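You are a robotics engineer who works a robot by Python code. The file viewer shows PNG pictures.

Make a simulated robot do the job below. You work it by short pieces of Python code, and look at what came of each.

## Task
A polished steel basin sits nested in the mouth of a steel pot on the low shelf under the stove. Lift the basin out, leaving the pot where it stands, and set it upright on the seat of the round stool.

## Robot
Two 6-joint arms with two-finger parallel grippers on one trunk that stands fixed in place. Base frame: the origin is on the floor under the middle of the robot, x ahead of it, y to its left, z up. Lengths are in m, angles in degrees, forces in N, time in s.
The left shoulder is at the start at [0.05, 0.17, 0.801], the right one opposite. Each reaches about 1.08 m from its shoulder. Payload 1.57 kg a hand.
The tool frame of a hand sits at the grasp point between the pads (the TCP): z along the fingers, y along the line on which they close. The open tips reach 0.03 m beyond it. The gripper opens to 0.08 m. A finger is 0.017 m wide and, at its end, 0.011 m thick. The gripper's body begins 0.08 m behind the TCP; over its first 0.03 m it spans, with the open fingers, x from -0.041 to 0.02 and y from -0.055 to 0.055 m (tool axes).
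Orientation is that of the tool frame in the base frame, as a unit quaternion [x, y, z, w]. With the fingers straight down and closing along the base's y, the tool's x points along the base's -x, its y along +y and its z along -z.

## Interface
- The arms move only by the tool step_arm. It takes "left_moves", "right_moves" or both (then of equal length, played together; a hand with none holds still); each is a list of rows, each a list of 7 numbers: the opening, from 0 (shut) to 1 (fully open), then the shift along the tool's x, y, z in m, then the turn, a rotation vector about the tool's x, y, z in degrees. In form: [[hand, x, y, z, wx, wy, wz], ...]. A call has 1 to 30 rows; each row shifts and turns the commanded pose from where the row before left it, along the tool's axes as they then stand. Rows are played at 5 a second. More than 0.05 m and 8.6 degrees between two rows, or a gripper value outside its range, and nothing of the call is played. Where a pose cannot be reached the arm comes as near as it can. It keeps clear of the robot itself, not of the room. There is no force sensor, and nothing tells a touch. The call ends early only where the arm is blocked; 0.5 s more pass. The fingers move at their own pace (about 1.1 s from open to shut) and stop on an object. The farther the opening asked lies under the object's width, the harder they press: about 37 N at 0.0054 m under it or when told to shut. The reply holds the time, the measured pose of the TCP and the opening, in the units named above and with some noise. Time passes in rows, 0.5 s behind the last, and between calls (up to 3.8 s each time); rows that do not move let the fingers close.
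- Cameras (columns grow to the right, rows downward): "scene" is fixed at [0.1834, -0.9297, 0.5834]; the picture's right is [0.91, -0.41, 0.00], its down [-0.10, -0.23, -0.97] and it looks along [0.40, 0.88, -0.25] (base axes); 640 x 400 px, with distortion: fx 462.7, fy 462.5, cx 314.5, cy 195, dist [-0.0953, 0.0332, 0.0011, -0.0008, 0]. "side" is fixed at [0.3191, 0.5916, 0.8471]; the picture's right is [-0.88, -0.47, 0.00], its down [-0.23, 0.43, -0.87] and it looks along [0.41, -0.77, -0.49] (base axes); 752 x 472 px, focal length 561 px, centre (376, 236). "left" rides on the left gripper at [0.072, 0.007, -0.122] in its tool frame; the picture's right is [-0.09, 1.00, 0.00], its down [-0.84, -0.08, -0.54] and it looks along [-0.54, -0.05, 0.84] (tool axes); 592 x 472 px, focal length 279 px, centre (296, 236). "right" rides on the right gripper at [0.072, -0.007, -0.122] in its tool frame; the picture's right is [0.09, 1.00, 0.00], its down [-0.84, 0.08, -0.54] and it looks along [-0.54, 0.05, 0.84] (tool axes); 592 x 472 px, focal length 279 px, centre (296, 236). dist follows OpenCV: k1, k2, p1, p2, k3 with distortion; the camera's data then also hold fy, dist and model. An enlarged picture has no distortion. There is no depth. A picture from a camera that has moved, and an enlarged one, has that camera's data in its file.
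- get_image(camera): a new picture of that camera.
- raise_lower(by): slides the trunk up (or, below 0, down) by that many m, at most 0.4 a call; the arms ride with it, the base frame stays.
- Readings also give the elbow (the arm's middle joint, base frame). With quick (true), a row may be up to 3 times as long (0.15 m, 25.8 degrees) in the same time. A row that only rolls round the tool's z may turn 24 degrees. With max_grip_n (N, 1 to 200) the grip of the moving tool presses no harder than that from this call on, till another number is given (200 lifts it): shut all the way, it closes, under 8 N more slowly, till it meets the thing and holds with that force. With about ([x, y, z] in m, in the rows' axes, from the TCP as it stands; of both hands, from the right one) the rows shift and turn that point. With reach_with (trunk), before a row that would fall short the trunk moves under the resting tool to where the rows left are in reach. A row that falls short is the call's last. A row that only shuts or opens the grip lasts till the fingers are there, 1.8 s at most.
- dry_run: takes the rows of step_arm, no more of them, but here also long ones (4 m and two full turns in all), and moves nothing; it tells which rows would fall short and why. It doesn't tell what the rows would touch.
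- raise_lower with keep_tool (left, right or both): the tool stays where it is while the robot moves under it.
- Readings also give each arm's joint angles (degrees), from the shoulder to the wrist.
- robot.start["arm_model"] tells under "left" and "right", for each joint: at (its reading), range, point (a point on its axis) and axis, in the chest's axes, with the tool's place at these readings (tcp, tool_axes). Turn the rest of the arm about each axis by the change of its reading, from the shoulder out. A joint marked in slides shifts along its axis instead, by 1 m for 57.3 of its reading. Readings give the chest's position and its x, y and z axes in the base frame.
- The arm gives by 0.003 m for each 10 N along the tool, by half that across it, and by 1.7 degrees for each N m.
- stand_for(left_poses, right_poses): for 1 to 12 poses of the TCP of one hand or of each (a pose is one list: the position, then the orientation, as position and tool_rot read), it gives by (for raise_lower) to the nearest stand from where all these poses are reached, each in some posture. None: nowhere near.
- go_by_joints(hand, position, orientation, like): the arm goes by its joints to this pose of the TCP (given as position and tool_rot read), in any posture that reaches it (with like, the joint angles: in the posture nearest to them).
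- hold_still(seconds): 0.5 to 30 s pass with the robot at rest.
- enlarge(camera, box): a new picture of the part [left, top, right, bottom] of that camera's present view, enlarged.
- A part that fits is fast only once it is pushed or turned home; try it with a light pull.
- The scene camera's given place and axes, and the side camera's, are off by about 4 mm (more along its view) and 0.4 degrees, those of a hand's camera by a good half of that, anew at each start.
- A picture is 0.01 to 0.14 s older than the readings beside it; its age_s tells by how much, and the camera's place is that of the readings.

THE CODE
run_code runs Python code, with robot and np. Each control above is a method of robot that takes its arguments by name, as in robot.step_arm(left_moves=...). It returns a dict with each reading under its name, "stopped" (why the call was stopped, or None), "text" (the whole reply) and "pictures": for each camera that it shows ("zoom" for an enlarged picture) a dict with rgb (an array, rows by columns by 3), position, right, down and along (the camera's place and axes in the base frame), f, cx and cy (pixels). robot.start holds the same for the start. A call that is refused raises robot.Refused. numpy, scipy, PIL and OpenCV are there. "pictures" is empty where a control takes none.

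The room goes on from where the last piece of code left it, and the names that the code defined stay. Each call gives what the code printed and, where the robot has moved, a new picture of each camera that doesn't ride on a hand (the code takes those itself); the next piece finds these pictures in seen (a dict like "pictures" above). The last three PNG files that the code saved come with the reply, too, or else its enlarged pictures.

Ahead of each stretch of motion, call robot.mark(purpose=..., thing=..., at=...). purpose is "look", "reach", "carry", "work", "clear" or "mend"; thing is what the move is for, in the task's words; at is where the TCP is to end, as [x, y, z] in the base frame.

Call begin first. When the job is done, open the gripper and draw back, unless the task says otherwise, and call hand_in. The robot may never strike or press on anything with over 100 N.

Request:
begin()

```text
The code runs in /workdir/runs/start0.
clock: 0.0
left_position: [0.6513, 0.1698, 0.5804]
left_tool_rot: [0.0, 1.0, 0.0, 0.0]
left_gripper_width: 0.0799
left_joint angles: [0.0, 0.0, 5.5, 6.0, 0.0, -90.0, 0.0]
left_elbow: [0.5498, 0.1688, 0.8031]
right_position: [0.484, -0.3625, 0.58]
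right_tool_rot: [0.0, 1.0, 0.0, 0.0]
right_gripper_width: 0.0799
right_joint angles: [23.9, 0.0, 2.1, 2.1, 0.0, -90.0, -23.9]
right_elbow: [0.3929, -0.321, 0.8032]
trunk travel left (down, up): [-0.306, 0.664]
chest position: [-0.0005, 0.0009, 0.8007]
chest axes: [[1.0, 0.0, -0.0003], [0.0, 1.0, 0.0003], [0.0003, -0.0003, 1.0]]
at 0 s; pictures: scene, side
```

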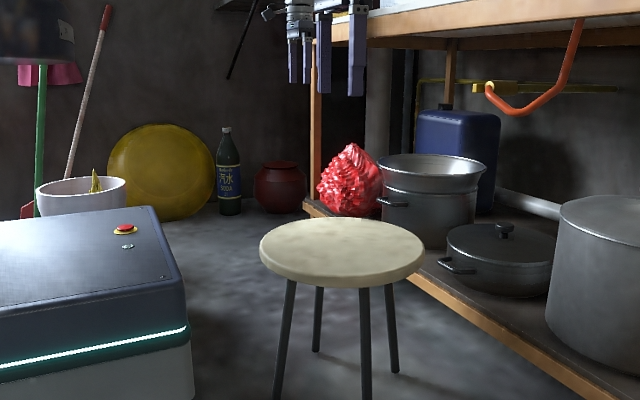

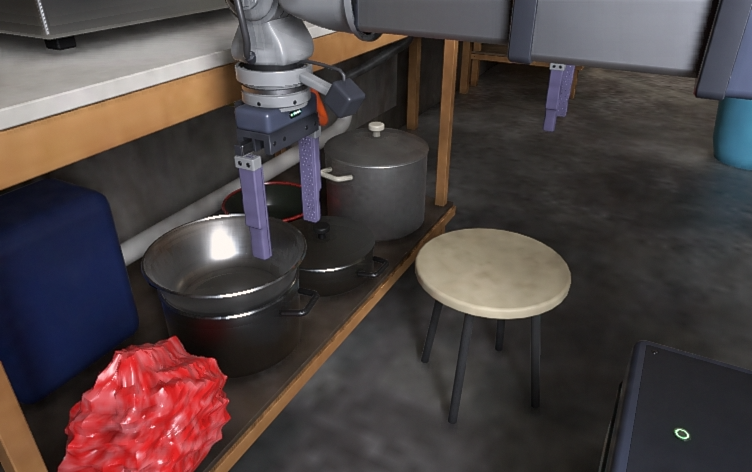

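```python
import json
from PIL import Image
print(robot.start.keys())
print(robot.start['arm_model'])
P={}
for c in ['scene','side','left','right']:
    r=robot.get_image(camera=c)
    p=r['pictures'][c]; P[c]=p
    print(c,{k:v for k,v in p.items() if k!='rgb'})
    Image.fromarray(p['rgb']).save(f'{c}0.png')
```

```text
dict_keys(['stopped', 'text', 'clock', 'left_position', 'left_tool_rot', 'left_gripper_width', 'left_joint angles', 'left_elbow', 'right_position', 'right_tool_rot', 'right_gripper_width', 'right_joint angles', 'right_elbow', 'trunk travel left (down, up)', 'chest position', 'chest axes', 'pictures', 'arm_model'])
{'left': {'at': [0.0, 0.0, 5.5, 5.99, 0.0, -90.0, 0.0], 'range': [[-107.0, 107.0], [0.0, 0.0], [0.0, 14.0], [0.0, 14.0], [-164.0, 164.0], [-115.0, 115.0], [-172.0, 172.0]], 'point': [[0.0498, 0.1702, -0.1093], [0.0497, 0.1702, 0.0007], [0.4257, 0.1702, 0.0008], [0.5503, 0.1702, 0.0008], [0.5503, 0.1702, 0.0008], [0.6503, 0.1702, 0.0009], [0.6504, 0.1702, -0.0641]], 'axis': [[-0.0003, 0.0003, 1.0], [0.0, 0.0, 0.0], [1.0, 0.0, 0.0003], [1.0, 0.0, 0.0003], [-1.0, 0.0, -0.0003], [0.0, -1.0, 0.0002], [-0.0003, 0.0002, 1.0]], 'slides': [False, False, True, True, False, False, False], 'tcp': [0.6504, 0.1702, -0.2191], 'tool_axes': [[-1.0, 0.0, -0.0003], [0.0, 1.0, -0.0002], [0.0003, -0.0002, -1.0]]}, 'right': {'at': [23.93, 0.0, 2.12, 2.12, -0.01, -89.98, -23.92], 'range': [[-107.0, 107.0], [0.0, 0.0], [0.0, 14.0], [0.0, 14.0], [-164.0, 164.0], [-115.0, 115.0], [-172.0, 172.0]], 'point': [[0.0498, -0.1698, -0.1093], [0.0497, -0.1698, 0.0007], [0.3395, -0.2984, 0.0009], [0.3917, -0.3215, 0.0009], [0.3917, -0.3215, 0.0009], [0.4831, -0.3621, 0.0009], [0.4831, -0.3622, -0.0641]], 'axis': [[0.0003, -0.0003, -1.0], [0.0, 0.0, 0.0], [0.914, -0.4056, 0.0004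], [0.914, -0.4056, 0.0004], [0.914, -0.4056, 0.0004], [-0.4056, -0.914, 0.0004], [0.0006, -0.0006, -1.0]], 'slides': [False, False, True, True, False, False, False], 'tcp': [0.4832, -0.3622, -0.2191], 'tool_axes': [[-1.0, 0.0002, -0.0006], [0.0002, 1.0, -0.0006], [0.0006, -0.0006, -1.0]]}}
scene {'position': array([ 0.1834, -0.9297,  0.5834]), 'right': array([ 0.9116, -0.4111,  0.    ]), 'down': array([-0.1044, -0.2316, -0.9672]), 'along': array([ 0.3976,  0.8817, -0.2541]), 'f': 462.7, 'cx': 314.5, 'cy': 195.0, 'fy': 462.5, 'dist': array([-0.0953,  0.0332,  0.0011, -0.0008,  0.    ]), 'model': 'radial', 'age_s': 0.063}
side {'position': array([0.3191, 0.5916, 0.8471]), 'right': array([-0.8833, -0.4688,  0.    ]), 'down': array([-0.2297,  0.4328, -0.8718]), 'along': array([ 0.4086, -0.77  , -0.4899]), 'f': 560.6, 'cx': 376.0, 'cy': 236.0, 'age_s': 0.075}
left {'position': array([0.5785, 0.1766, 0.701 ]), 'right': array([9.130e-02, 9.958e-01, 5.000e-04]), 'down': array([ 0.8376, -0.0771,  0.5408]), 'along': array([ 0.5386, -0.049 , -0.8412]), 'f': 278.7, 'cx': 296.0, 'cy': 236.0, 'age_s': 0.025}
right {'position': array([ 0.4111, -0.3696,  0.7023]), 'right': array([-9.170e-02,  9.958e-01, -5.000e-04]), 'down': array([0.8368, 0.0774, 0.542 ]), 'along': array([ 0.5397,  0.0492, -0.8403]), 'f': 278.7, 'cx': 296.0, 'cy': 236.0, 'age_s': 0.053}
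at 0 s; pictures: side0.png, left0.png, right0.png
```

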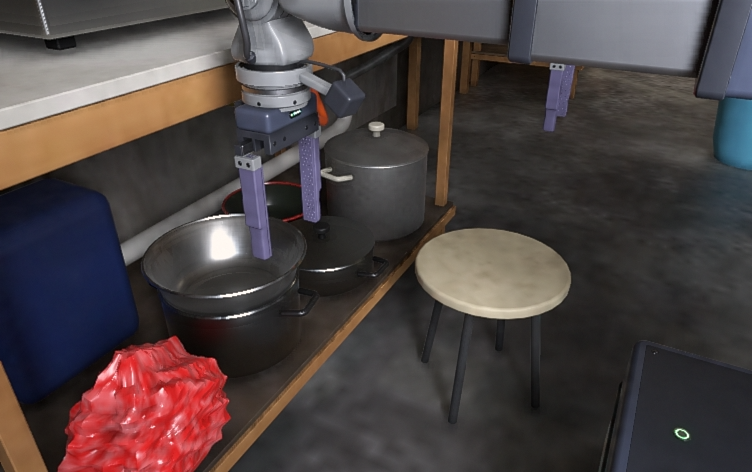

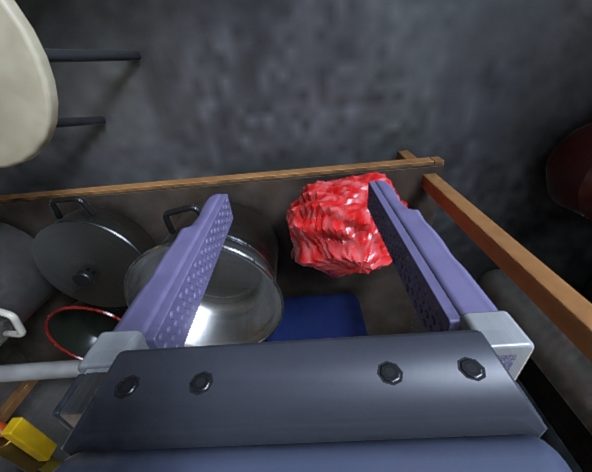

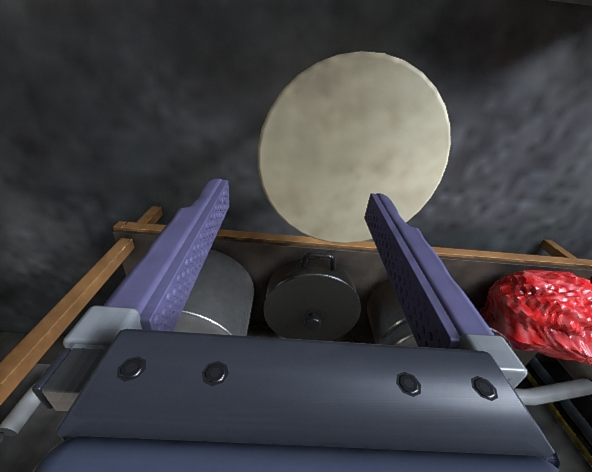

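```python
Z={}
def zoom(name,cam,box):
    r=robot.enlarge(camera=cam,box=box)
    p=r['pictures']['zoom']; Z[name]=p
    Image.fromarray(p['rgb']).save(f'{name}.png')
    print(name,p['rgb'].shape,{k:v for k,v in p.items() if k!='rgb'})
    return p
zoom('zs_basin','scene',[360,130,520,250])
zoom('zd_basin','side',[125,195,335,385])
zoom('zl_basin','left',[110,190,300,360])
```

```text
zs_basin (397, 640, 3) {'position': array([ 0.1834, -0.9297,  0.5834]), 'right': array([ 0.9116, -0.4111,  0.    ]), 'down': array([-0.1044, -0.2316, -0.9672]), 'along': array([ 0.3976,  0.8817, -0.2541]), 'f': 1498.6, 'cx': -93.9, 'cy': 215.3, 'age_s': 0.063}
zd_basin (472, 752, 3) {'position': array([0.3191, 0.5916, 0.8471]), 'right': array([-0.8833, -0.4688,  0.    ]), 'down': array([-0.2297,  0.4328, -0.8718]), 'along': array([ 0.4086, -0.77  , -0.4899]), 'f': 1392.7, 'cx': 738.7, 'cy': 101.9, 'age_s': 0.075}
zl_basin (472, 592, 3) {'position': array([0.5785, 0.1766, 0.701 ]), 'right': array([9.130e-02, 9.958e-01, 5.000e-04]), 'down': array([ 0.8376, -0.0771,  0.5408]), 'along': array([ 0.5386, -0.049 , -0.8412]), 'f': 773.7, 'cx': 548.7, 'cy': 127.7, 'age_s': 0.025}
at 0 s; pictures: zs_basin.png, zd_basin.png, zl_basin.png
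```

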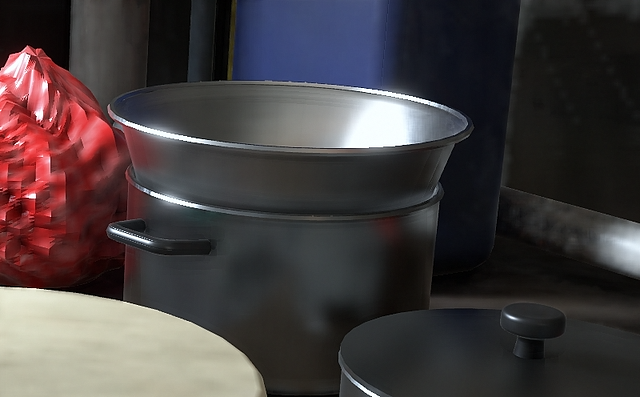

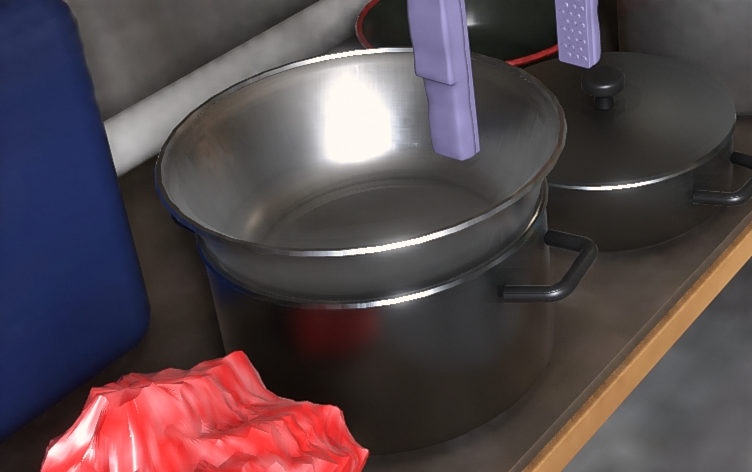

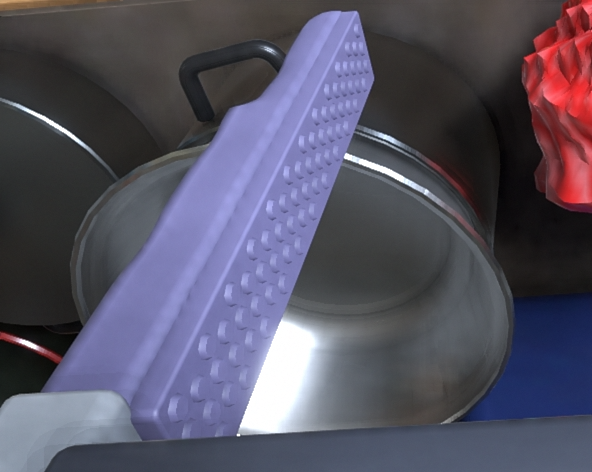

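```python
zoom('zs_stool','scene',[245,195,440,310])
zoom('zd_stool','side',[400,210,590,335])
zoom('zs_table','scene',[280,0,640,225])
```

```text
zs_stool (397, 640, 3) {'position': array([ 0.1834, -0.9297,  0.5834]), 'right': array([ 0.9116, -0.4111,  0.    ]), 'down': array([-0.1044, -0.2316, -0.9672]), 'along': array([ 0.3976,  0.8817, -0.2541]), 'f': 1502.5, 'cx': 227.0, 'cy': 9.2, 'age_s': 0.063}
zd_stool (472, 752, 3) {'position': array([0.3191, 0.5916, 0.8471]), 'right': array([-0.8833, -0.4688,  0.    ]), 'down': array([-0.2297,  0.4328, -0.8718]), 'along': array([ 0.4086, -0.77  , -0.4899]), 'f': 2116.9, 'cx': -73.3, 'cy': 98.2, 'age_s': 0.075}
zs_table (397, 640, 3) {'position': array([ 0.1834, -0.9297,  0.5834]), 'right': array([ 0.9116, -0.4111,  0.    ]), 'down': array([-0.1044, -0.2316, -0.9672]), 'along': array([ 0.3976,  0.8817, -0.2541]), 'f': 771.4, 'cx': 61.7, 'cy': 344.9, 'age_s': 0.063}
at 0 s; pictures: zs_stool.png, zd_stool.png, zs_table.png
```

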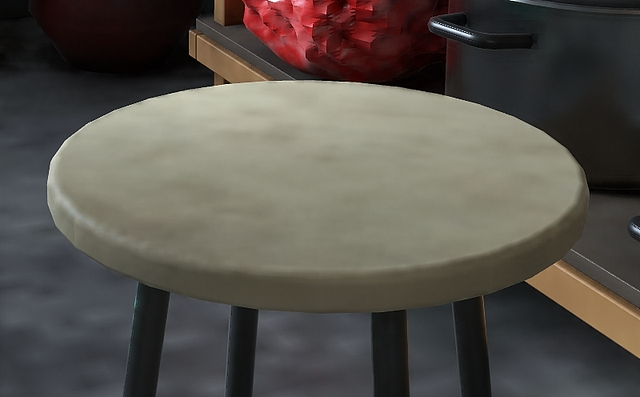

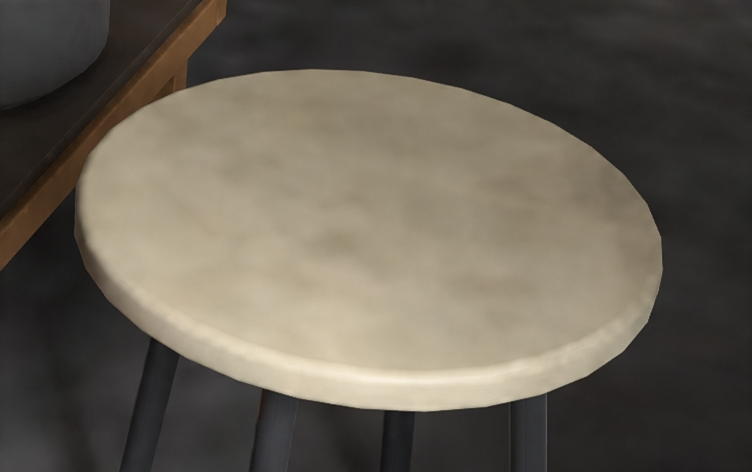

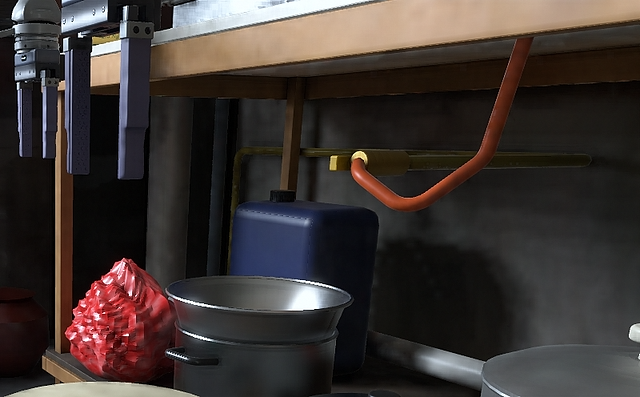

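```python
import cv2
from scipy.optimize import least_squares
from scipy.spatial.transform import Rotation as Rot
def proj(p,X):
    X=np.atleast_2d(X)-p['position']
    x=X@p['right'];y=X@p['down'];z=X@p['along']
    u=x/z;v=y/z
    if 'dist' in p and p.get('dist') is not None:
        k1,k2,p1,p2,k3=p['dist'];r2=u*u+v*v
        s=1+k1*r2+k2*r2**2+k3*r2**3
        u,v=u*s+2*p1*u*v+p2*(r2+2*u*u),v*s+p1*(r2+2*v*v)+2*p2*u*v
    return np.c_[p['f']*u+p['cx'],p.get('fy',p['f'])*v+p['cy']]
def ray(p,uv):
    u=(uv[0]-p['cx'])/p['f'];v=(uv[1]-p['cy'])/p.get('fy',p['f'])
    if 'dist' in p and p.get('dist') is not None:
        K=np.array([[p['f'],0,p['cx']],[0,p['fy'],p['cy']],[0,0,1]])
        u,v=cv2.undistortPoints(np.array([[uv]],float),K,np.array(p['dist']))[0,0]
    d=u*p['right']+v*p['down']+p['along']
    return d/np.linalg.norm(d)
def onz(p,uv,z):
    d=ray(p,uv);return p['position']+d*(z-p['position'][2])/d[2]
def tri(obs):
    A=np.zeros((3,3));b=np.zeros(3)
    for p,uv in obs:
        d=ray(p,uv);M=np.eye(3)-np.outer(d,d);A+=M;b+=M@p['position']
    X=np.linalg.solve(A,b)
    return X,[np.round(proj(p,X)[0]-uv,1) for p,uv in obs]
th=np.linspace(0,2*np.pi,1441)
def circ(c,r,n=None):
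    pts=np.c_[r*np.cos(th),r*np.sin(th),0*th]
    if n is not None:
        n=np.array(n)/np.linalg.norm(n)
        ax=np.cross([0,0,1],n);s=np.linalg.norm(ax)
        if s>1e-9: pts=Rot.from_rotvec(ax/s*np.arctan2(s,n[2])).apply(pts)
    return pts+c
def sdist(poly,uv):
    return cv2.pointPolygonTest(poly.astype(np.float32),(float(uv[0]),float(uv[1])),True)
def fitc(obs,x0,tilt=False):
    def res(x):
        out=[]
        for p,pts in obs:
            poly=proj(p,circ(x[:3],x[3],[x[4],x[5],1] if tilt else None))
            out+= [sdist(poly,uv)*1000/p['f'] for uv in pts]
        return np.array(out)
    s=least_squares(res,x0,diff_step=None,x_scale=0.01,jac=lambda x:np.array([(res(x+e*2e-4)-res(x-e*2e-4))/4e-4 for e in np.eye(len(x))]).T)
    return s.x,np.round(s.fun,1)
def overlay(p,curves,name,scale=1):
    im=np.ascontiguousarray(p['rgb']).copy()
    if scale!=1: im=cv2.resize(im,None,fx=scale,fy=scale,interpolation=cv2.INTER_CUBIC)
    cols=[(0,255,0),(255,255,0),(0,255,255),(255,0,255),(255,128,0)]
    for i,c in enumerate(curves):
        uv=(proj(p,c)+0.5)*scale-0.5
        cv2.polylines(im,[np.round(uv*16).astype(np.int32)],False,cols[i%5],1,cv2.LINE_AA,4)
    Image.fromarray(im).save(name)
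obs=[(Z['zs_basin'],[(107,108),(473,127),(280,81),(200,82),(350,87),(420,100),(140,90),(300,153),(200,143),(400,150),(450,140)]),
(Z['zd_basin'],[(155,180),(567,130),(390,47),(300,60),(200,105),(500,62),(320,257),(230,245),(450,235),(520,200)]),
(Z['zl_basin'],[(71,270),(514,310),(110,186),(170,152),(400,172),(470,230),(490,385)])]
xb,r=fitc(obs,[0.85,0.0,0.37,0.14]);print(xb,r)
xb2,r=fitc(obs,list(xb)+[0,0],True);print(xb2,r)
for n in ['zs_basin','zd_basin','zl_basin']:
    overlay(Z[n],[circ(xb[:3],xb[3])],'o_'+n+'.png',1.5)
```

```text
[ 0.92094016 -0.00950069  0.36328911  0.13383521] [-3.3 -2.2 -3.8 -3.6 -3.  -1.8 -3.3 -0.7  0.  -0.2  0.7 -4.9  1.3 -0.1
 -1.3 -2.4  2.1 -4.1 -4.1 -3.4 -2.2  1.   1.2  0.5 -0.2 -1.8  5.5  5.7]
[ 0.92105048 -0.00969891  0.36338432  0.13355504 -0.01328024 -0.0018266 ] [-4.  -2.2 -2.8 -3.3 -1.7 -0.3 -3.8  0.3  1.5 -0.   0.2 -5.3  1.2  0.6
  0.  -1.   1.9 -3.9 -4.8 -2.4 -1.2 -0.3  0.1  0.3  0.7 -1.1  5.1  6.1]
at 0 s; pictures: o_zs_basin.png, o_zd_basin.png, o_zl_basin.png
```

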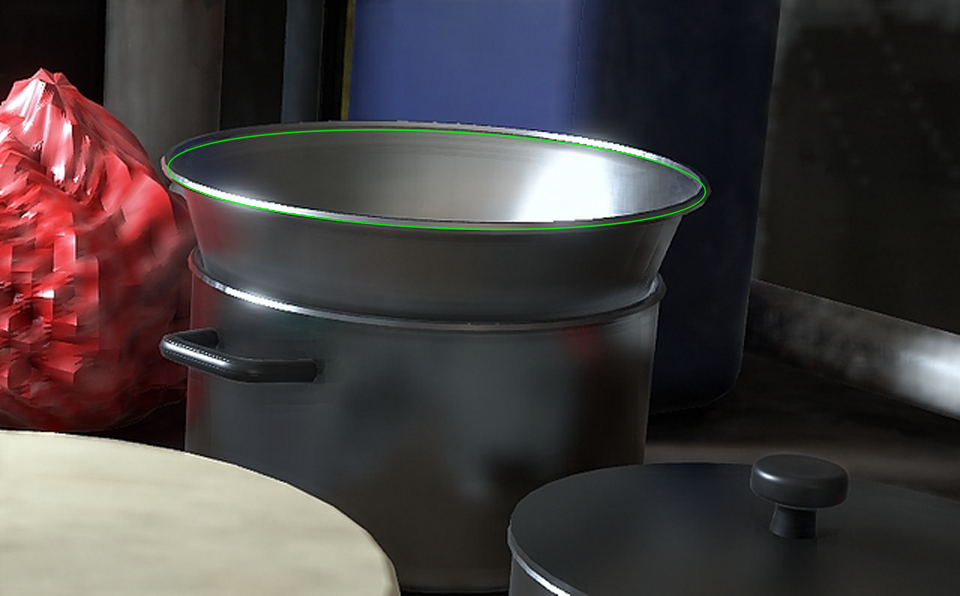

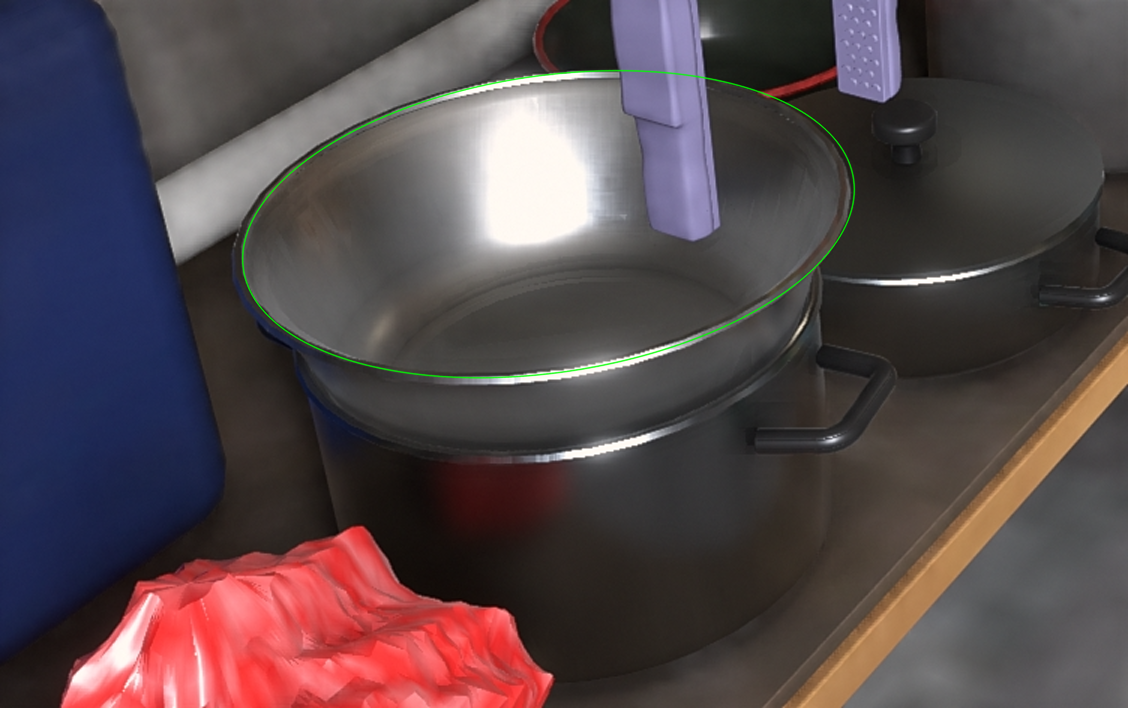

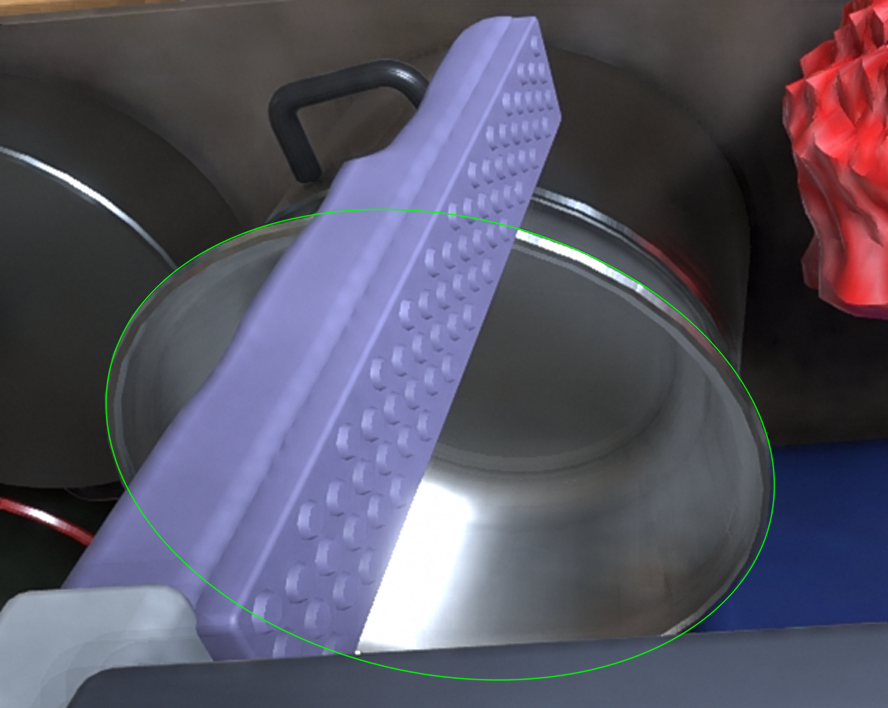

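```python
obsP=[(Z['zs_basin'],[(125,173),(443,192),(200,210),(310,220),(400,214),(150,196)]),
(Z['zd_basin'],[(196,243),(548,190),(350,308),(260,297),(450,288),(520,245)]),
(Z['zl_basin'],[(370,127),(440,165),(478,215)])]
xp,r=fitc(obsP,[0.92,-0.01,0.32,0.12]);print('pot',xp,r)
# stool: top edge silhouettes (far side)
obsS=[(Z['zs_stool'],[(300,81),(200,87),(120,110),(420,91),(500,112),(560,143),(70,138),(50,170),(586,180)]),
(Z['zd_stool'],[(315,69),(200,84),(120,123),(450,83),(560,128),(630,185),(80,180),(660,240)]),
(P['right'],[(365,52),(300,74),(266,118),(259,155),(275,210),(340,242),(425,203),(450,145),(435,88),(400,59)])]
xs,r=fitc(obsS,[0.55,-0.3,0.35,0.14]);print('stool',xs,r)
overlay(Z['zs_stool'],[circ(xs[:3],xs[3])],'o1.png',1.5)
overlay(Z['zd_stool'],[circ(xs[:3],xs[3])],'o2.png',1.5)
overlay(P['right'],[circ(xs[:3],xs[3])],'o3.png',1.5)
```

```text
pot [ 0.92291982 -0.00945262  0.31031155  0.11873923] [-4.   0.4 -0.4  0.5  0.9 -0.8 -2.9  1.2 -1.7 -1.4 -1.7  0.  -0.3 -0.2
  5.2]
stool [ 0.53535892 -0.27549032  0.30426471  0.13683837] [-3.3 -5.3 -4.7 -2.  -0.3  1.8 -6.8 -9.2  4.8  2.6  1.4 -0.2  2.6  5.1
  6.6 -4.4  4.4  0.8 -3.1 -2.8  1.7 -2.8  0.1  1.3  1.1  3.5  1.4]
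at 0 s; pictures: o1.png, o2.png, o3.png
```

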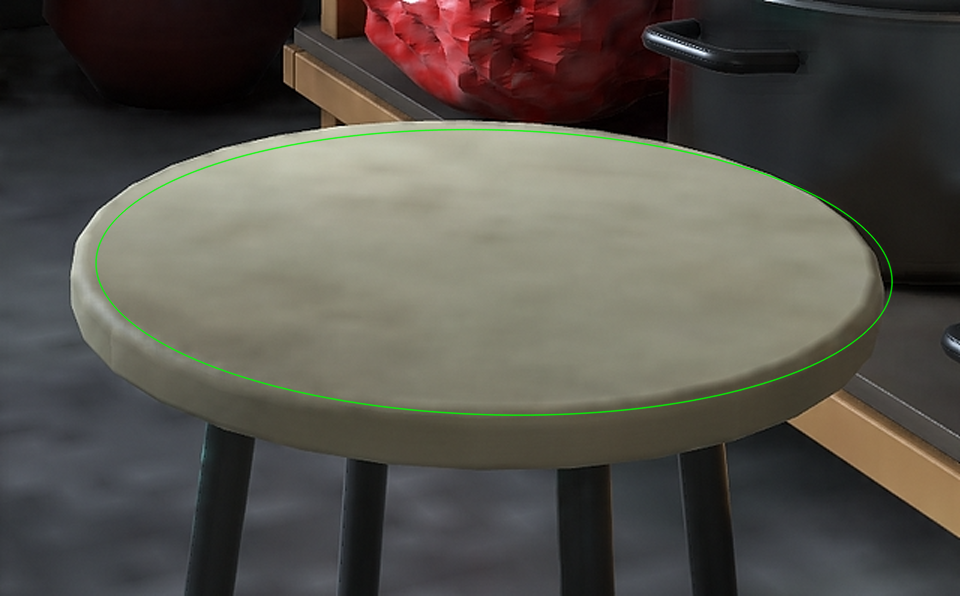

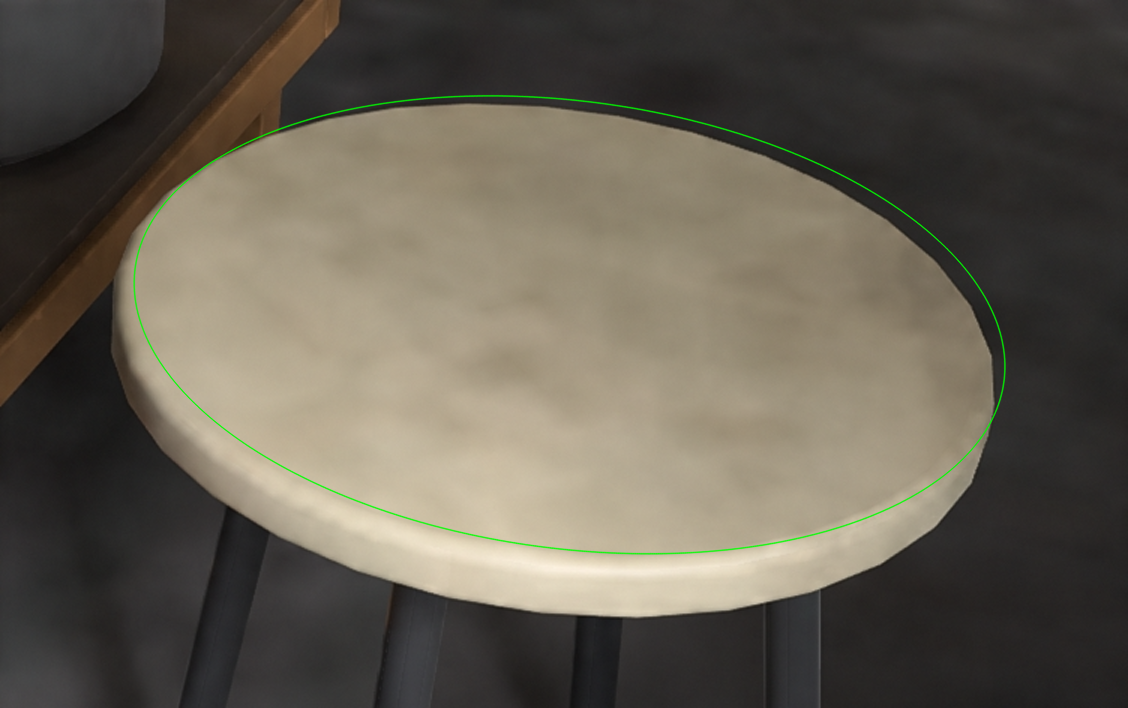

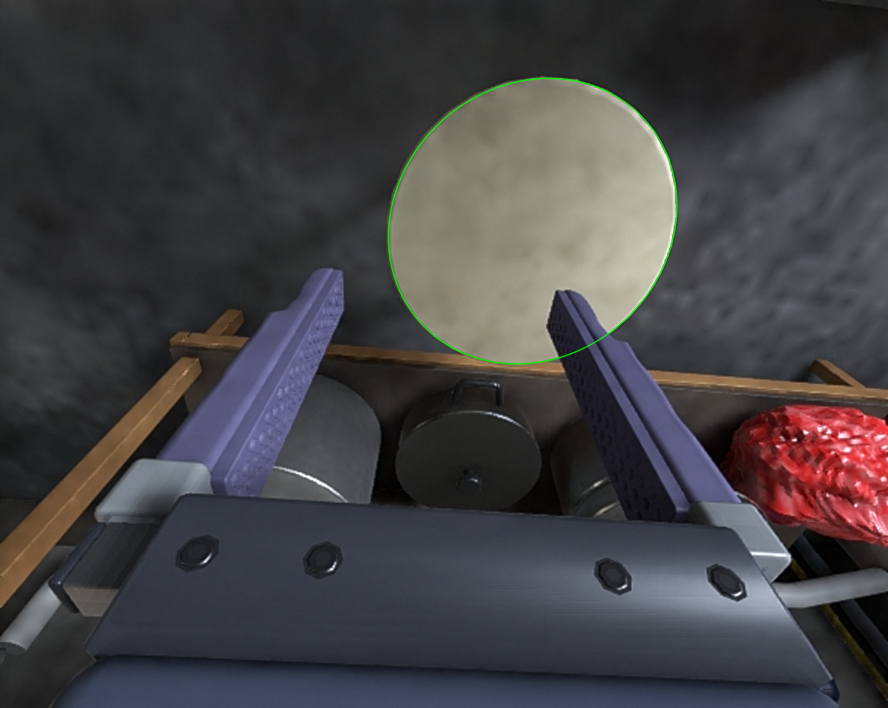

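```python
zoom('zd_rail','side',[0,0,470,295])
zoom('zs_rail','scene',[290,0,450,100])
zoom('zs_rail2','scene',[440,0,640,125])
```

```text
zd_rail (472, 752, 3) {'position': array([0.3191, 0.5916, 0.8471]), 'right': array([-0.8833, -0.4688,  0.    ]), 'down': array([-0.2297,  0.4328, -0.8718]), 'along': array([ 0.4086, -0.77  , -0.4899]), 'f': 897.0, 'cx': 601.6, 'cy': 377.6, 'age_s': 0.075}
zs_rail (397, 640, 3) {'position': array([ 0.1834, -0.9297,  0.5834]), 'right': array([ 0.9116, -0.4111,  0.    ]), 'down': array([-0.1044, -0.2316, -0.9672]), 'along': array([ 0.3976,  0.8817, -0.2541]), 'f': 1751.7, 'cx': 103.6, 'cy': 758.3, 'age_s': 0.063}
zs_rail2 (397, 640, 3) {'position': array([ 0.1834, -0.9297,  0.5834]), 'right': array([ 0.9116, -0.4111,  0.    ]), 'down': array([-0.1044, -0.2316, -0.9672]), 'along': array([ 0.3976,  0.8817, -0.2541]), 'f': 1349.0, 'cx': -367.7, 'cy': 603.2, 'age_s': 0.063}
at 0 s; pictures: zd_rail.png, zs_rail.png, zs_rail2.png
```

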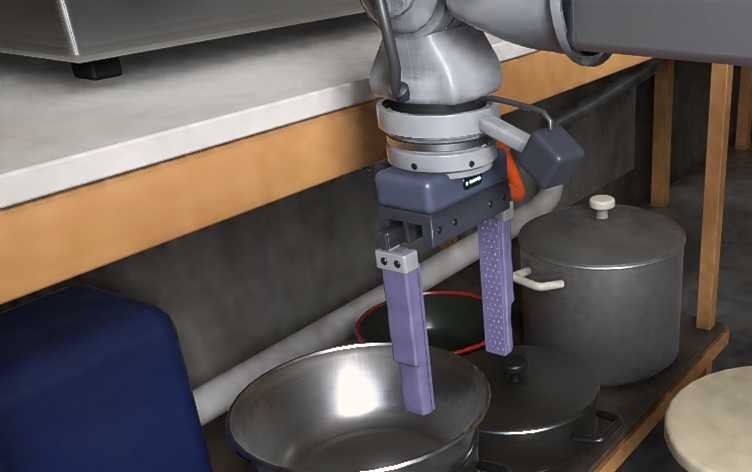

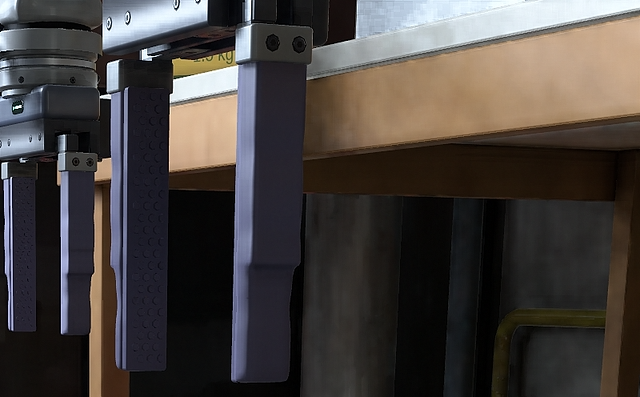

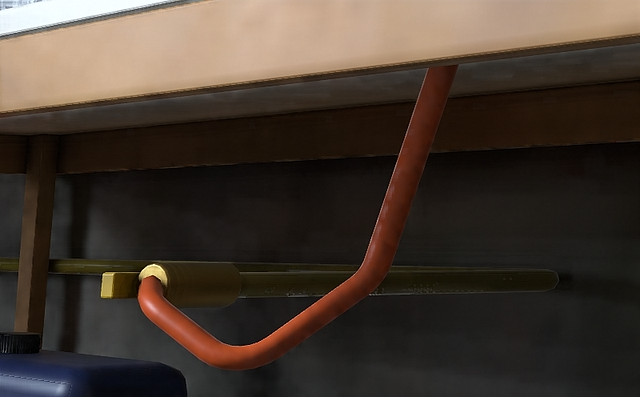

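```python
def plane(p,a,b):
    n=np.cross(ray(p,a),ray(p,b));n/=np.linalg.norm(n);return n,n@p['position']
def line2(pl1,pl2,ys):
    for y in ys:
        A=np.array([pl1[0],pl2[0],[0,1,0]]);print(np.round(np.linalg.solve(A,[pl1[1],pl2[1],y]),4))
print('rail lower edge')
line2(plane(Z['zd_rail'],(0,304),(376,165)),plane(Z['zs_rail2'],(0,112),(640,33)),[0.3,0,-0.3])
print('rail upper edge')
line2(plane(Z['zd_rail'],(0,209),(374,101)),plane(Z['zs_rail'],(310,79),(640,14)),[0.3,0,-0.3])
# shelf front edge
print('shelf edge top')
line2(plane(P['side'],(203,468),(452,208)),plane(P['left'],(0,197),(440,158)),[0.3,0,-0.3])
# finger tips predicted
for h in ['left','right']:
    pos=np.array(robot.start[h+'_position']);R=Rot.from_quat(robot.start[h+'_tool_rot'])
    tips=np.array([pos+R.apply([x,y,0.03]) for y in(-0.04,0.04) for x in (-0.0085,0.0085)])
    print(h,'zs_rail',np.round(proj(Z['zs_rail'],tips),1).tolist())
    print(h,'zd_basin',np.round(proj(Z['zd_basin'],tips),1).tolist())
    print(h,'side',np.round(proj(P['side'],tips),1).tolist())
    print(h,'hand',np.round(proj(P[h],tips),1).tolist())
print('zl',np.round(proj(Z['zl_basin'],np.array([np.array(robot.start['left_position'])+Rot.from_quat(robot.start['left_tool_rot']).apply([x,y,0.03]) for y in(-0.04,0.04) for x in (-0.0085,0.0085)])),1))
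# handle of the pot
print(tri([(Z['zd_basin'],(507,293)),(Z['zs_basin'],(140,226))]))
print(tri([(Z['zd_basin'],(550,238)),(Z['zs_basin'],(210,247)),(Z['zl_basin'],(207,116))]))
print('bag top',tri([(Z['zd_basin'],(125,388)),(Z['zs_basin'],(30,46))]))
```

```text
rail lower edge
[0.7515 0.3    0.6693]
[0.7534 0.     0.667 ]
[ 0.7553 -0.3     0.6647]
rail upper edge
[0.7519 0.3    0.7117]
[0.7549 0.     0.7098]
[ 0.7578 -0.3     0.7079]
shelf edge top
[0.7459 0.3    0.2283]
[0.7493 0.     0.2183]
[ 0.7528 -0.3     0.2083]
left zs_rail [[101.6, 351.0], [77.5, 351.3], [53.8, 347.9], [30.9, 348.2]]
left zd_basin [[555.0, 59.6], [586.0, 67.7], [445.1, 138.4], [478.2, 148.4]]
left side [[302.0, 219.0], [314.5, 222.2], [257.8, 250.7], [271.1, 254.7]]
left hand [[232.7, 220.3], [226.5, 195.2], [362.7, 209.7], [363.8, 183.4]]
right zs_rail [[294.7, 399.7], [250.8, 400.8], [188.1, 388.9], [147.8, 389.9]]
right zd_basin [[1182.5, -197.5], [1207.1, -194.0], [1155.4, -165.1], [1181.5, -161.2]]
right side [[554.6, 115.5], [564.5, 116.9], [543.7, 128.5], [554.2, 130.1]]
right hand [[230.3, 208.2], [229.2, 182.0], [359.2, 218.7], [365.4, 193.8]]
zl [[372.9  84.1]
 [355.7  14.3]
 [733.9  54.8]
 [737.  -18.4]]
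(array([0.80288272, 0.00736447, 0.28386848]), [array([0.3, 0.5]), array([ 0.3, -0.3])])
(array([ 0.81723231, -0.06254483,  0.28257135]), [array([-0.1, -2.1]), array([-0.5,  1.1]), array([ 1.4, -0.7])])
bag top (array([0.84233194, 0.26128932, 0.38409247]), [array([-2.2, -4.5]), array([-1.8,  2.3])])
at 0 s; pictures: none, as the robot has not moved
```

```python
zoom('zs_tips','scene',[280,60,375,110])
zoom('zd_tipsL','side',[230,190,340,270])
zoom('zd_tipsR','side',[515,60,615,140])
```

```text
zs_tips (397, 640, 3) {'position': array([ 0.1834, -0.9297,  0.5834]), 'right': array([ 0.9116, -0.4111,  0.    ]), 'down': array([-0.1044, -0.2316, -0.9672]), 'along': array([ 0.3976,  0.8817, -0.2541]), 'f': 3085.8, 'cx': 231.9, 'cy': 938.2, 'age_s': 0.063}
zd_tipsL (472, 752, 3) {'position': array([0.3191, 0.5916, 0.8471]), 'right': array([-0.8833, -0.4688,  0.    ]), 'down': array([-0.2297,  0.4328, -0.8718]), 'along': array([ 0.4086, -0.77  , -0.4899]), 'f': 3307.7, 'cx': 912.9, 'cy': 271.4, 'age_s': 0.075}
zd_tipsR (472, 752, 3) {'position': array([0.3191, 0.5916, 0.8471]), 'right': array([-0.8833, -0.4688,  0.    ]), 'down': array([-0.2297,  0.4328, -0.8718]), 'along': array([ 0.4086, -0.77  , -0.4899]), 'f': 3307.7, 'cx': -739.1, 'cy': 1038.4, 'age_s': 0.075}
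at 0 s; pictures: zs_tips.png, zd_tipsL.png, zd_tipsR.png
```

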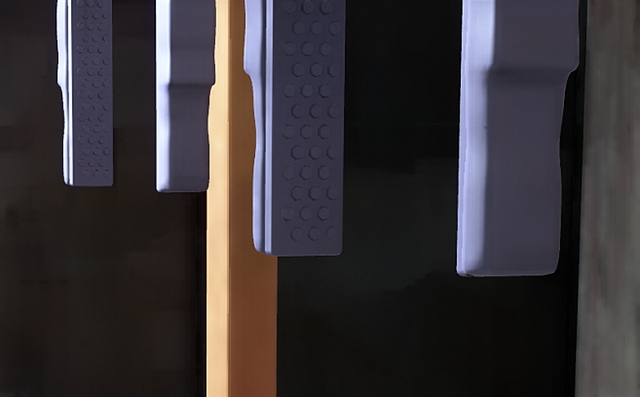

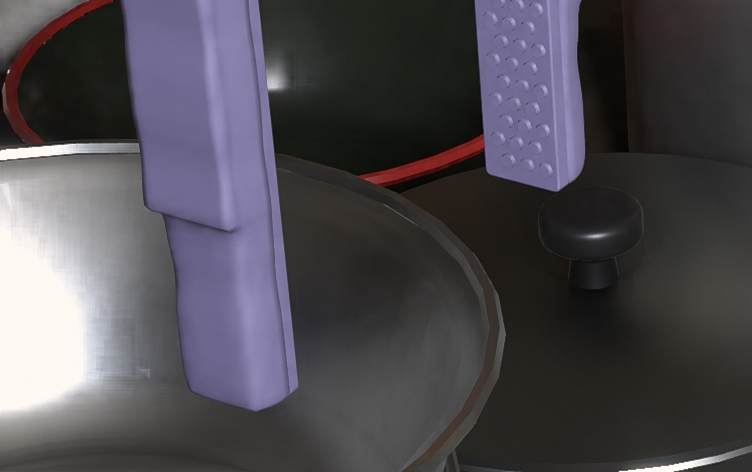

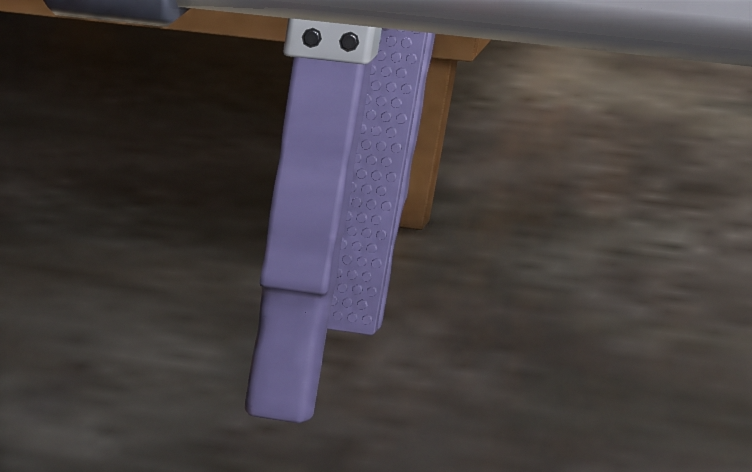

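```python
for rows in ([[1,0,0,0.03,0,0,0]],[[1,0,0,0.1,0,0,0]],[[1,0,0,0.05,0,0,0]]*5,[[1,-0.1,0.2,0,0,0,0]]):
    try:
        r=robot.dry_run(right_moves=rows);print(r['text']);print('--')
    except Exception as e: print('ref',e)
```

```text
right hand would fall short: row 1 (row 1: the arm can't take that pose from this posture; short by 0.029 m and 0.0 degrees; no clear posture reaches the last pose from here; with reach_with the robot looks for a place from which the rows are in reach)
--
right hand would fall short: row 1 (row 1: the arm can't take that pose from this posture; short by 0.099 m and 0.0 degrees; the last pose is in reach with the trunk moved by -0.1 m; with reach_with the robot looks for a place from which the rows are in reach)
--
right hand would fall short: row 1, 2, 3, 4, 5 (row 1: the arm can't take that pose from this posture; short by 0.049 m and 0.0 degrees; the last pose is in reach with the trunk moved by -0.25 m; with reach_with the robot looks for a place from which the rows are in reach)
--
every row is in reach
--
at 0 s; pictures: scene, side
```

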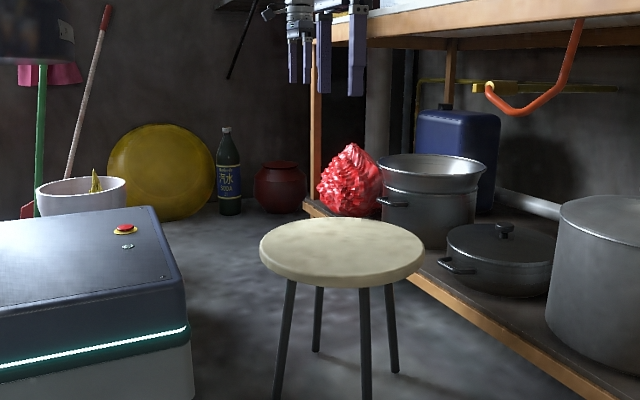

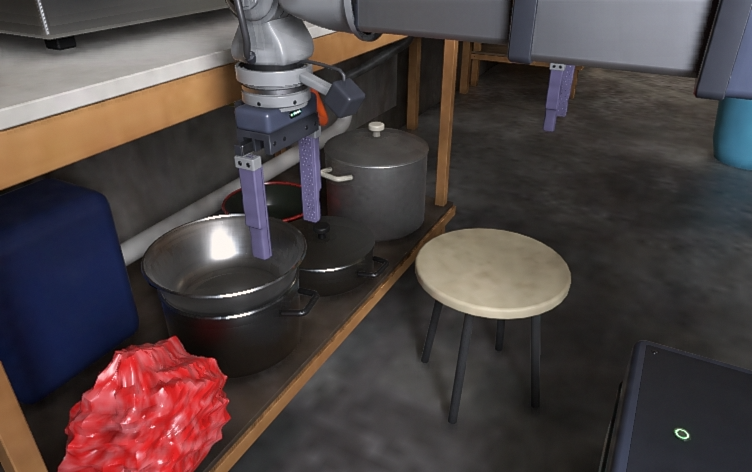

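```python
def tip(h,x,y,z=0.03,src=None):
    src=src or robot.start
    return np.array(src[h+'_position'])+Rot.from_quat(src[h+'_tool_rot']).apply([x,y,z])
def adj(p,d):
    q=dict(p);R=Rot.from_rotvec(d[3:6])
    q['position']=p['position']+d[:3]
    for k in('right','down','along'): q[k]=R.apply(p[k])
    return q
VI={'zs_tips':'scene','zs_basin':'scene','zs_stool':'scene','zs_rail':'scene','zs_rail2':'scene','zd_tipsL':'side','zd_tipsR':'side','zd_basin':'side','zd_stool':'side','zd_rail':'side','zl_basin':'left','right':'right','left':'left','side':'side','scene':'scene'}
ALL=dict(Z);ALL.update(P)
known=[('zs_tips',tip('left',0.0085,0.04),(73,186)),('zs_tips',tip('left',-0.0085,0.04),(113,186)),
('zs_tips',tip('right',0.0085,0.04),(271,256)),('zs_tips',tip('right',-0.0085,0.04),(342,255)),
('zs_tips',tip('left',0.0085,-0.04),(156,190)),('zs_tips',tip('right',0.0085,-0.04),(457,274)),
('zd_tipsL',tip('left',-0.0085,-0.04),(486,173)),('zd_tipsL',tip('left',0.0085,-0.04),(559,191)),('zd_tipsL',tip('left',0.0085,0.04),(298,389)),
('zd_tipsR',tip('right',0.0085,-0.04),(376,333)),
('zl_basin',tip('left',0.0085,-0.04),(357,12)),('zl_basin',tip('left',-0.0085,-0.04),(374,79))]
rimB={'zs_basin':[(107,108),(473,127),(280,81),(200,82),(350,87),(420,100),(140,90),(300,154),(200,144),(400,151),(450,141)],
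'zd_basin':[(155,180),(567,130),(390,47),(300,60),(200,105),(500,62),(320,257),(230,245),(450,235),(520,200)],
'zd_tipsL':[(505,335),(100,143),(400,191),(470,255),(475,415)],
'zl_basin':[(71,270),(514,310),(110,186),(170,152),(400,172),(470,230),(490,385)]}
rimP={'zs_basin':[(125,173),(443,192),(200,210),(310,221),(400,215),(150,196)],
'zd_basin':[(196,243),(548,190),(350,308),(260,297),(450,288),(520,245)],
'zl_basin':[(370,127),(440,165),(478,215)]}
stoolT={'zs_stool':[(300,81),(200,87),(120,110),(420,91),(500,112),(560,143),(70,138),(48,185),(588,190)],
'zd_stool':[(315,69),(200,84),(120,123),(450,83),(560,128),(630,185),(77,190),(661,245)],
'right':[(365,52),(300,74),(266,118),(259,155),(275,210),(340,242),(425,203),(450,145),(435,88),(400,59)]}
stoolB={'zs_stool':[(300,312),(200,299),(420,307),(500,290),(110,266)],'zd_stool':[(420,411),(300,398),(550,394),(200,365),(620,353)]}
pts={'h1':{'zd_basin':(507,293),'zs_basin':(140,226)},'h2':{'zd_basin':(550,238),'zs_basin':(210,247),'zl_basin':(207,116)},
'knob':{'zd_basin':(603,76),'zs_basin':(533,311)}}
def torus_res(p,c,R,rho,uvs):
    C=circ(c,R);poly=proj(p,C);out=[]
    for uv in uvs:
        i=np.argmin(np.linalg.norm(poly-uv,axis=1));dep=(C[i]-p['position'])@p['along']
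        out.append((-sdist(poly,uv)*dep/p['f']-rho)/0.001)
    return out
cams=['scene','side','left','right']
def unpack(x):
    D={c:x[6*i:6*i+6] for i,c in enumerate(cams)}
    return D,x[24:29],x[29:33],x[33:38],x[38:].reshape(-1,3)
def res(x):
    D,b,pp,s,X=unpack(x);V={n:adj(ALL[n],D[c]) for n,c in VI.items()};out=[]
    for c in cams:
        k=1 if c in('scene','side') else 0.6
        out+=list(D[c][:3]/(0.004*k))+list(D[c][3:]/(np.radians(0.35)*k))
    for n,Xk,uv in known:
        dep=(Xk-V[n]['position'])@V[n]['along'];out+=list((proj(V[n],Xk)[0]-uv)*dep/V[n]['f']/0.0015)
    for n,u in rimB.items(): out+=torus_res(V[n],b[:3],b[3],b[4],u)
    for n,u in rimP.items(): out+=torus_res(V[n],pp[:3],pp[3],0.003,u)
    for n,u in stoolT.items(): out+=torus_res(V[n],s[:3]-[0,0,0.006],s[3]-0.006,0.006,u)
    for n,u in stoolB.items(): out+=torus_res(V[n],s[:3]-[0,0,s[4]-0.003],s[3]-0.003,0.003,u)
    for j,(k,o) in enumerate(pts.items()):
        for n,uv in o.items():
            dep=(X[j]-V[n]['position'])@V[n]['along'];out+=list((proj(V[n],X[j])[0]-uv)*dep/V[n]['f']/0.002)
    return np.array(out)
x0=np.r_[np.zeros(24),xb[:4],0.003,xp,xs,0.025,0.803,0.007,0.284,0.817,-0.0625,0.2826,tri([(Z['zd_basin'],(603,76)),(Z['zs_basin'],(533,311))])[0]]
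jac=lambda x:np.array([(res(x+e*1e-4)-res(x-e*1e-4))/2e-4 for e in np.eye(len(x))]).T
s=least_squares(res,x0,jac=jac,loss='soft_l1',max_nfev=15)
D,b,pp,st,X=unpack(s.x)
np.set_printoptions(suppress=True,precision=4,linewidth=150)
for c in cams: print(c,D[c][:3],np.degrees(D[c][3:]))
print('basin',b,'pot',pp,'stool',st,X);print(np.round(s.fun,1))
V={n:adj(ALL[n],D[c]) for n,c in VI.items()}
print('rail lower edge')
line2(plane(V['zd_rail'],(0,304),(376,165)),plane(V['zs_rail2'],(0,112),(640,33)),[0.3,0,-0.3])
```

```text
scene [ 0.0037  0.0005 -0.0016] [-0.4485  0.1016 -0.3934]
side [0.0034 0.0001 0.002 ] [ 0.0848  0.2491 -0.098 ]
left [0.     0.     0.0013] [ 0.0256 -0.1019  0.0645]
right [ 0.0015 -0.001  -0.0018] [-0.0741 -0.0397 -0.0329]
basin [ 0.9305 -0.0146  0.3546  0.1353  0.0013] pot [ 0.9305 -0.0148  0.3036  0.1177] stool [ 0.539  -0.276   0.2993  0.1397  0.0193] [[ 0.8104 -0.0015  0.2746]
 [ 0.8246 -0.0699  0.2735]
 [ 0.9155 -0.2845  0.2789]]
[ 0.9  0.1 -0.4 -1.3  0.3 -1.1  0.8  0.   0.5  0.2  0.7 -0.3  0.   0.   0.5  0.1 -0.5  0.3  0.6 -0.4 -0.8 -0.4 -0.2 -0.2  0.  -0.1  0.2 -0.2  0.3
  0.1  0.4 -0.  -0.2  0.3 -0.4  0.2 -0.5 -0.1 -0.4  0.1  0.3 -0.6 -0.2  0.4 -0.1 -0.3 -0.1  0.1  0.1  0.5  0.8  0.4  0.  -1.1 -0.1  0.5 -0.1 -0.
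 -0.9  0.1  0.4  0.   0.4  0.3 -1.   0.1 -0.4  0.6  0.7  0.4 -0.8  1.5 -1.1 -0.8  0.3  0.8 -0.3 -0.4  0.5 -2.3 -0.8  0.1 -0.   0.1 -0.1  0.   0.4
  0.4 -0.2 -0.3 -0.7  0.2 -0.4  0.3  1.1 -0.8 -0.2  0.9 -0.5 -0.3 -0.4  0.1  0.   0.3 -0.1  0.1  0.1 -0.2  1.3 -0.1 -0.9 -0.3 -0.2 -0.1  0.4  0.2
 -1.4  1.   0.  -0.2  0.5 -0.1  0.3  0.1  0.   0.   0.5 -1.3 -0.3 -0.2  0.9  0.2 -0.4  0.   0.   0.  -0.  -0.8 -0.4 -0.5  0.5 -0.4 -0.1 -0.1 -0.1
 -0.1  0.1]
rail lower edge
[0.7781 0.3    0.6589]
[0.7739 0.     0.6584]
[ 0.7698 -0.3     0.6579]
at 0 s; pictures: none, as the robot has not moved
```

```python
def gam(p,name,g=0.55):
    im=(255*(p['rgb']/255.)**g).astype(np.uint8);Image.fromarray(cv2.resize(im,None,fx=1.5,fy=1.5,interpolation=cv2.INTER_CUBIC)).save(name)
zoom('zs_wallR','scene',[445,145,505,205]);zoom('zs_wallL','scene',[365,145,425,205])
gam(Z['zs_wallR'],'g1.png');gam(Z['zs_wallL'],'g2.png');gam(Z['zd_basin'],'g3.png',0.7)
```

```text
zs_wallR (397, 640, 3) {'position': array([ 0.1834, -0.9297,  0.5834]), 'right': array([ 0.9116, -0.4111,  0.    ]), 'down': array([-0.1044, -0.2316, -0.9672]), 'along': array([ 0.3976,  0.8817, -0.2541]), 'f': 3005.7, 'cx': -737.5, 'cy': 331.3, 'age_s': 0.063}
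zs_wallL (397, 640, 3) {'position': array([ 0.1834, -0.9297,  0.5834]), 'right': array([ 0.9116, -0.4111,  0.    ]), 'down': array([-0.1044, -0.2316, -0.9672]), 'along': array([ 0.3976,  0.8817, -0.2541]), 'f': 3040.6, 'cx': -211.9, 'cy': 331.0, 'age_s': 0.063}
at 0 s; pictures: g1.png, g2.png, g3.png
```

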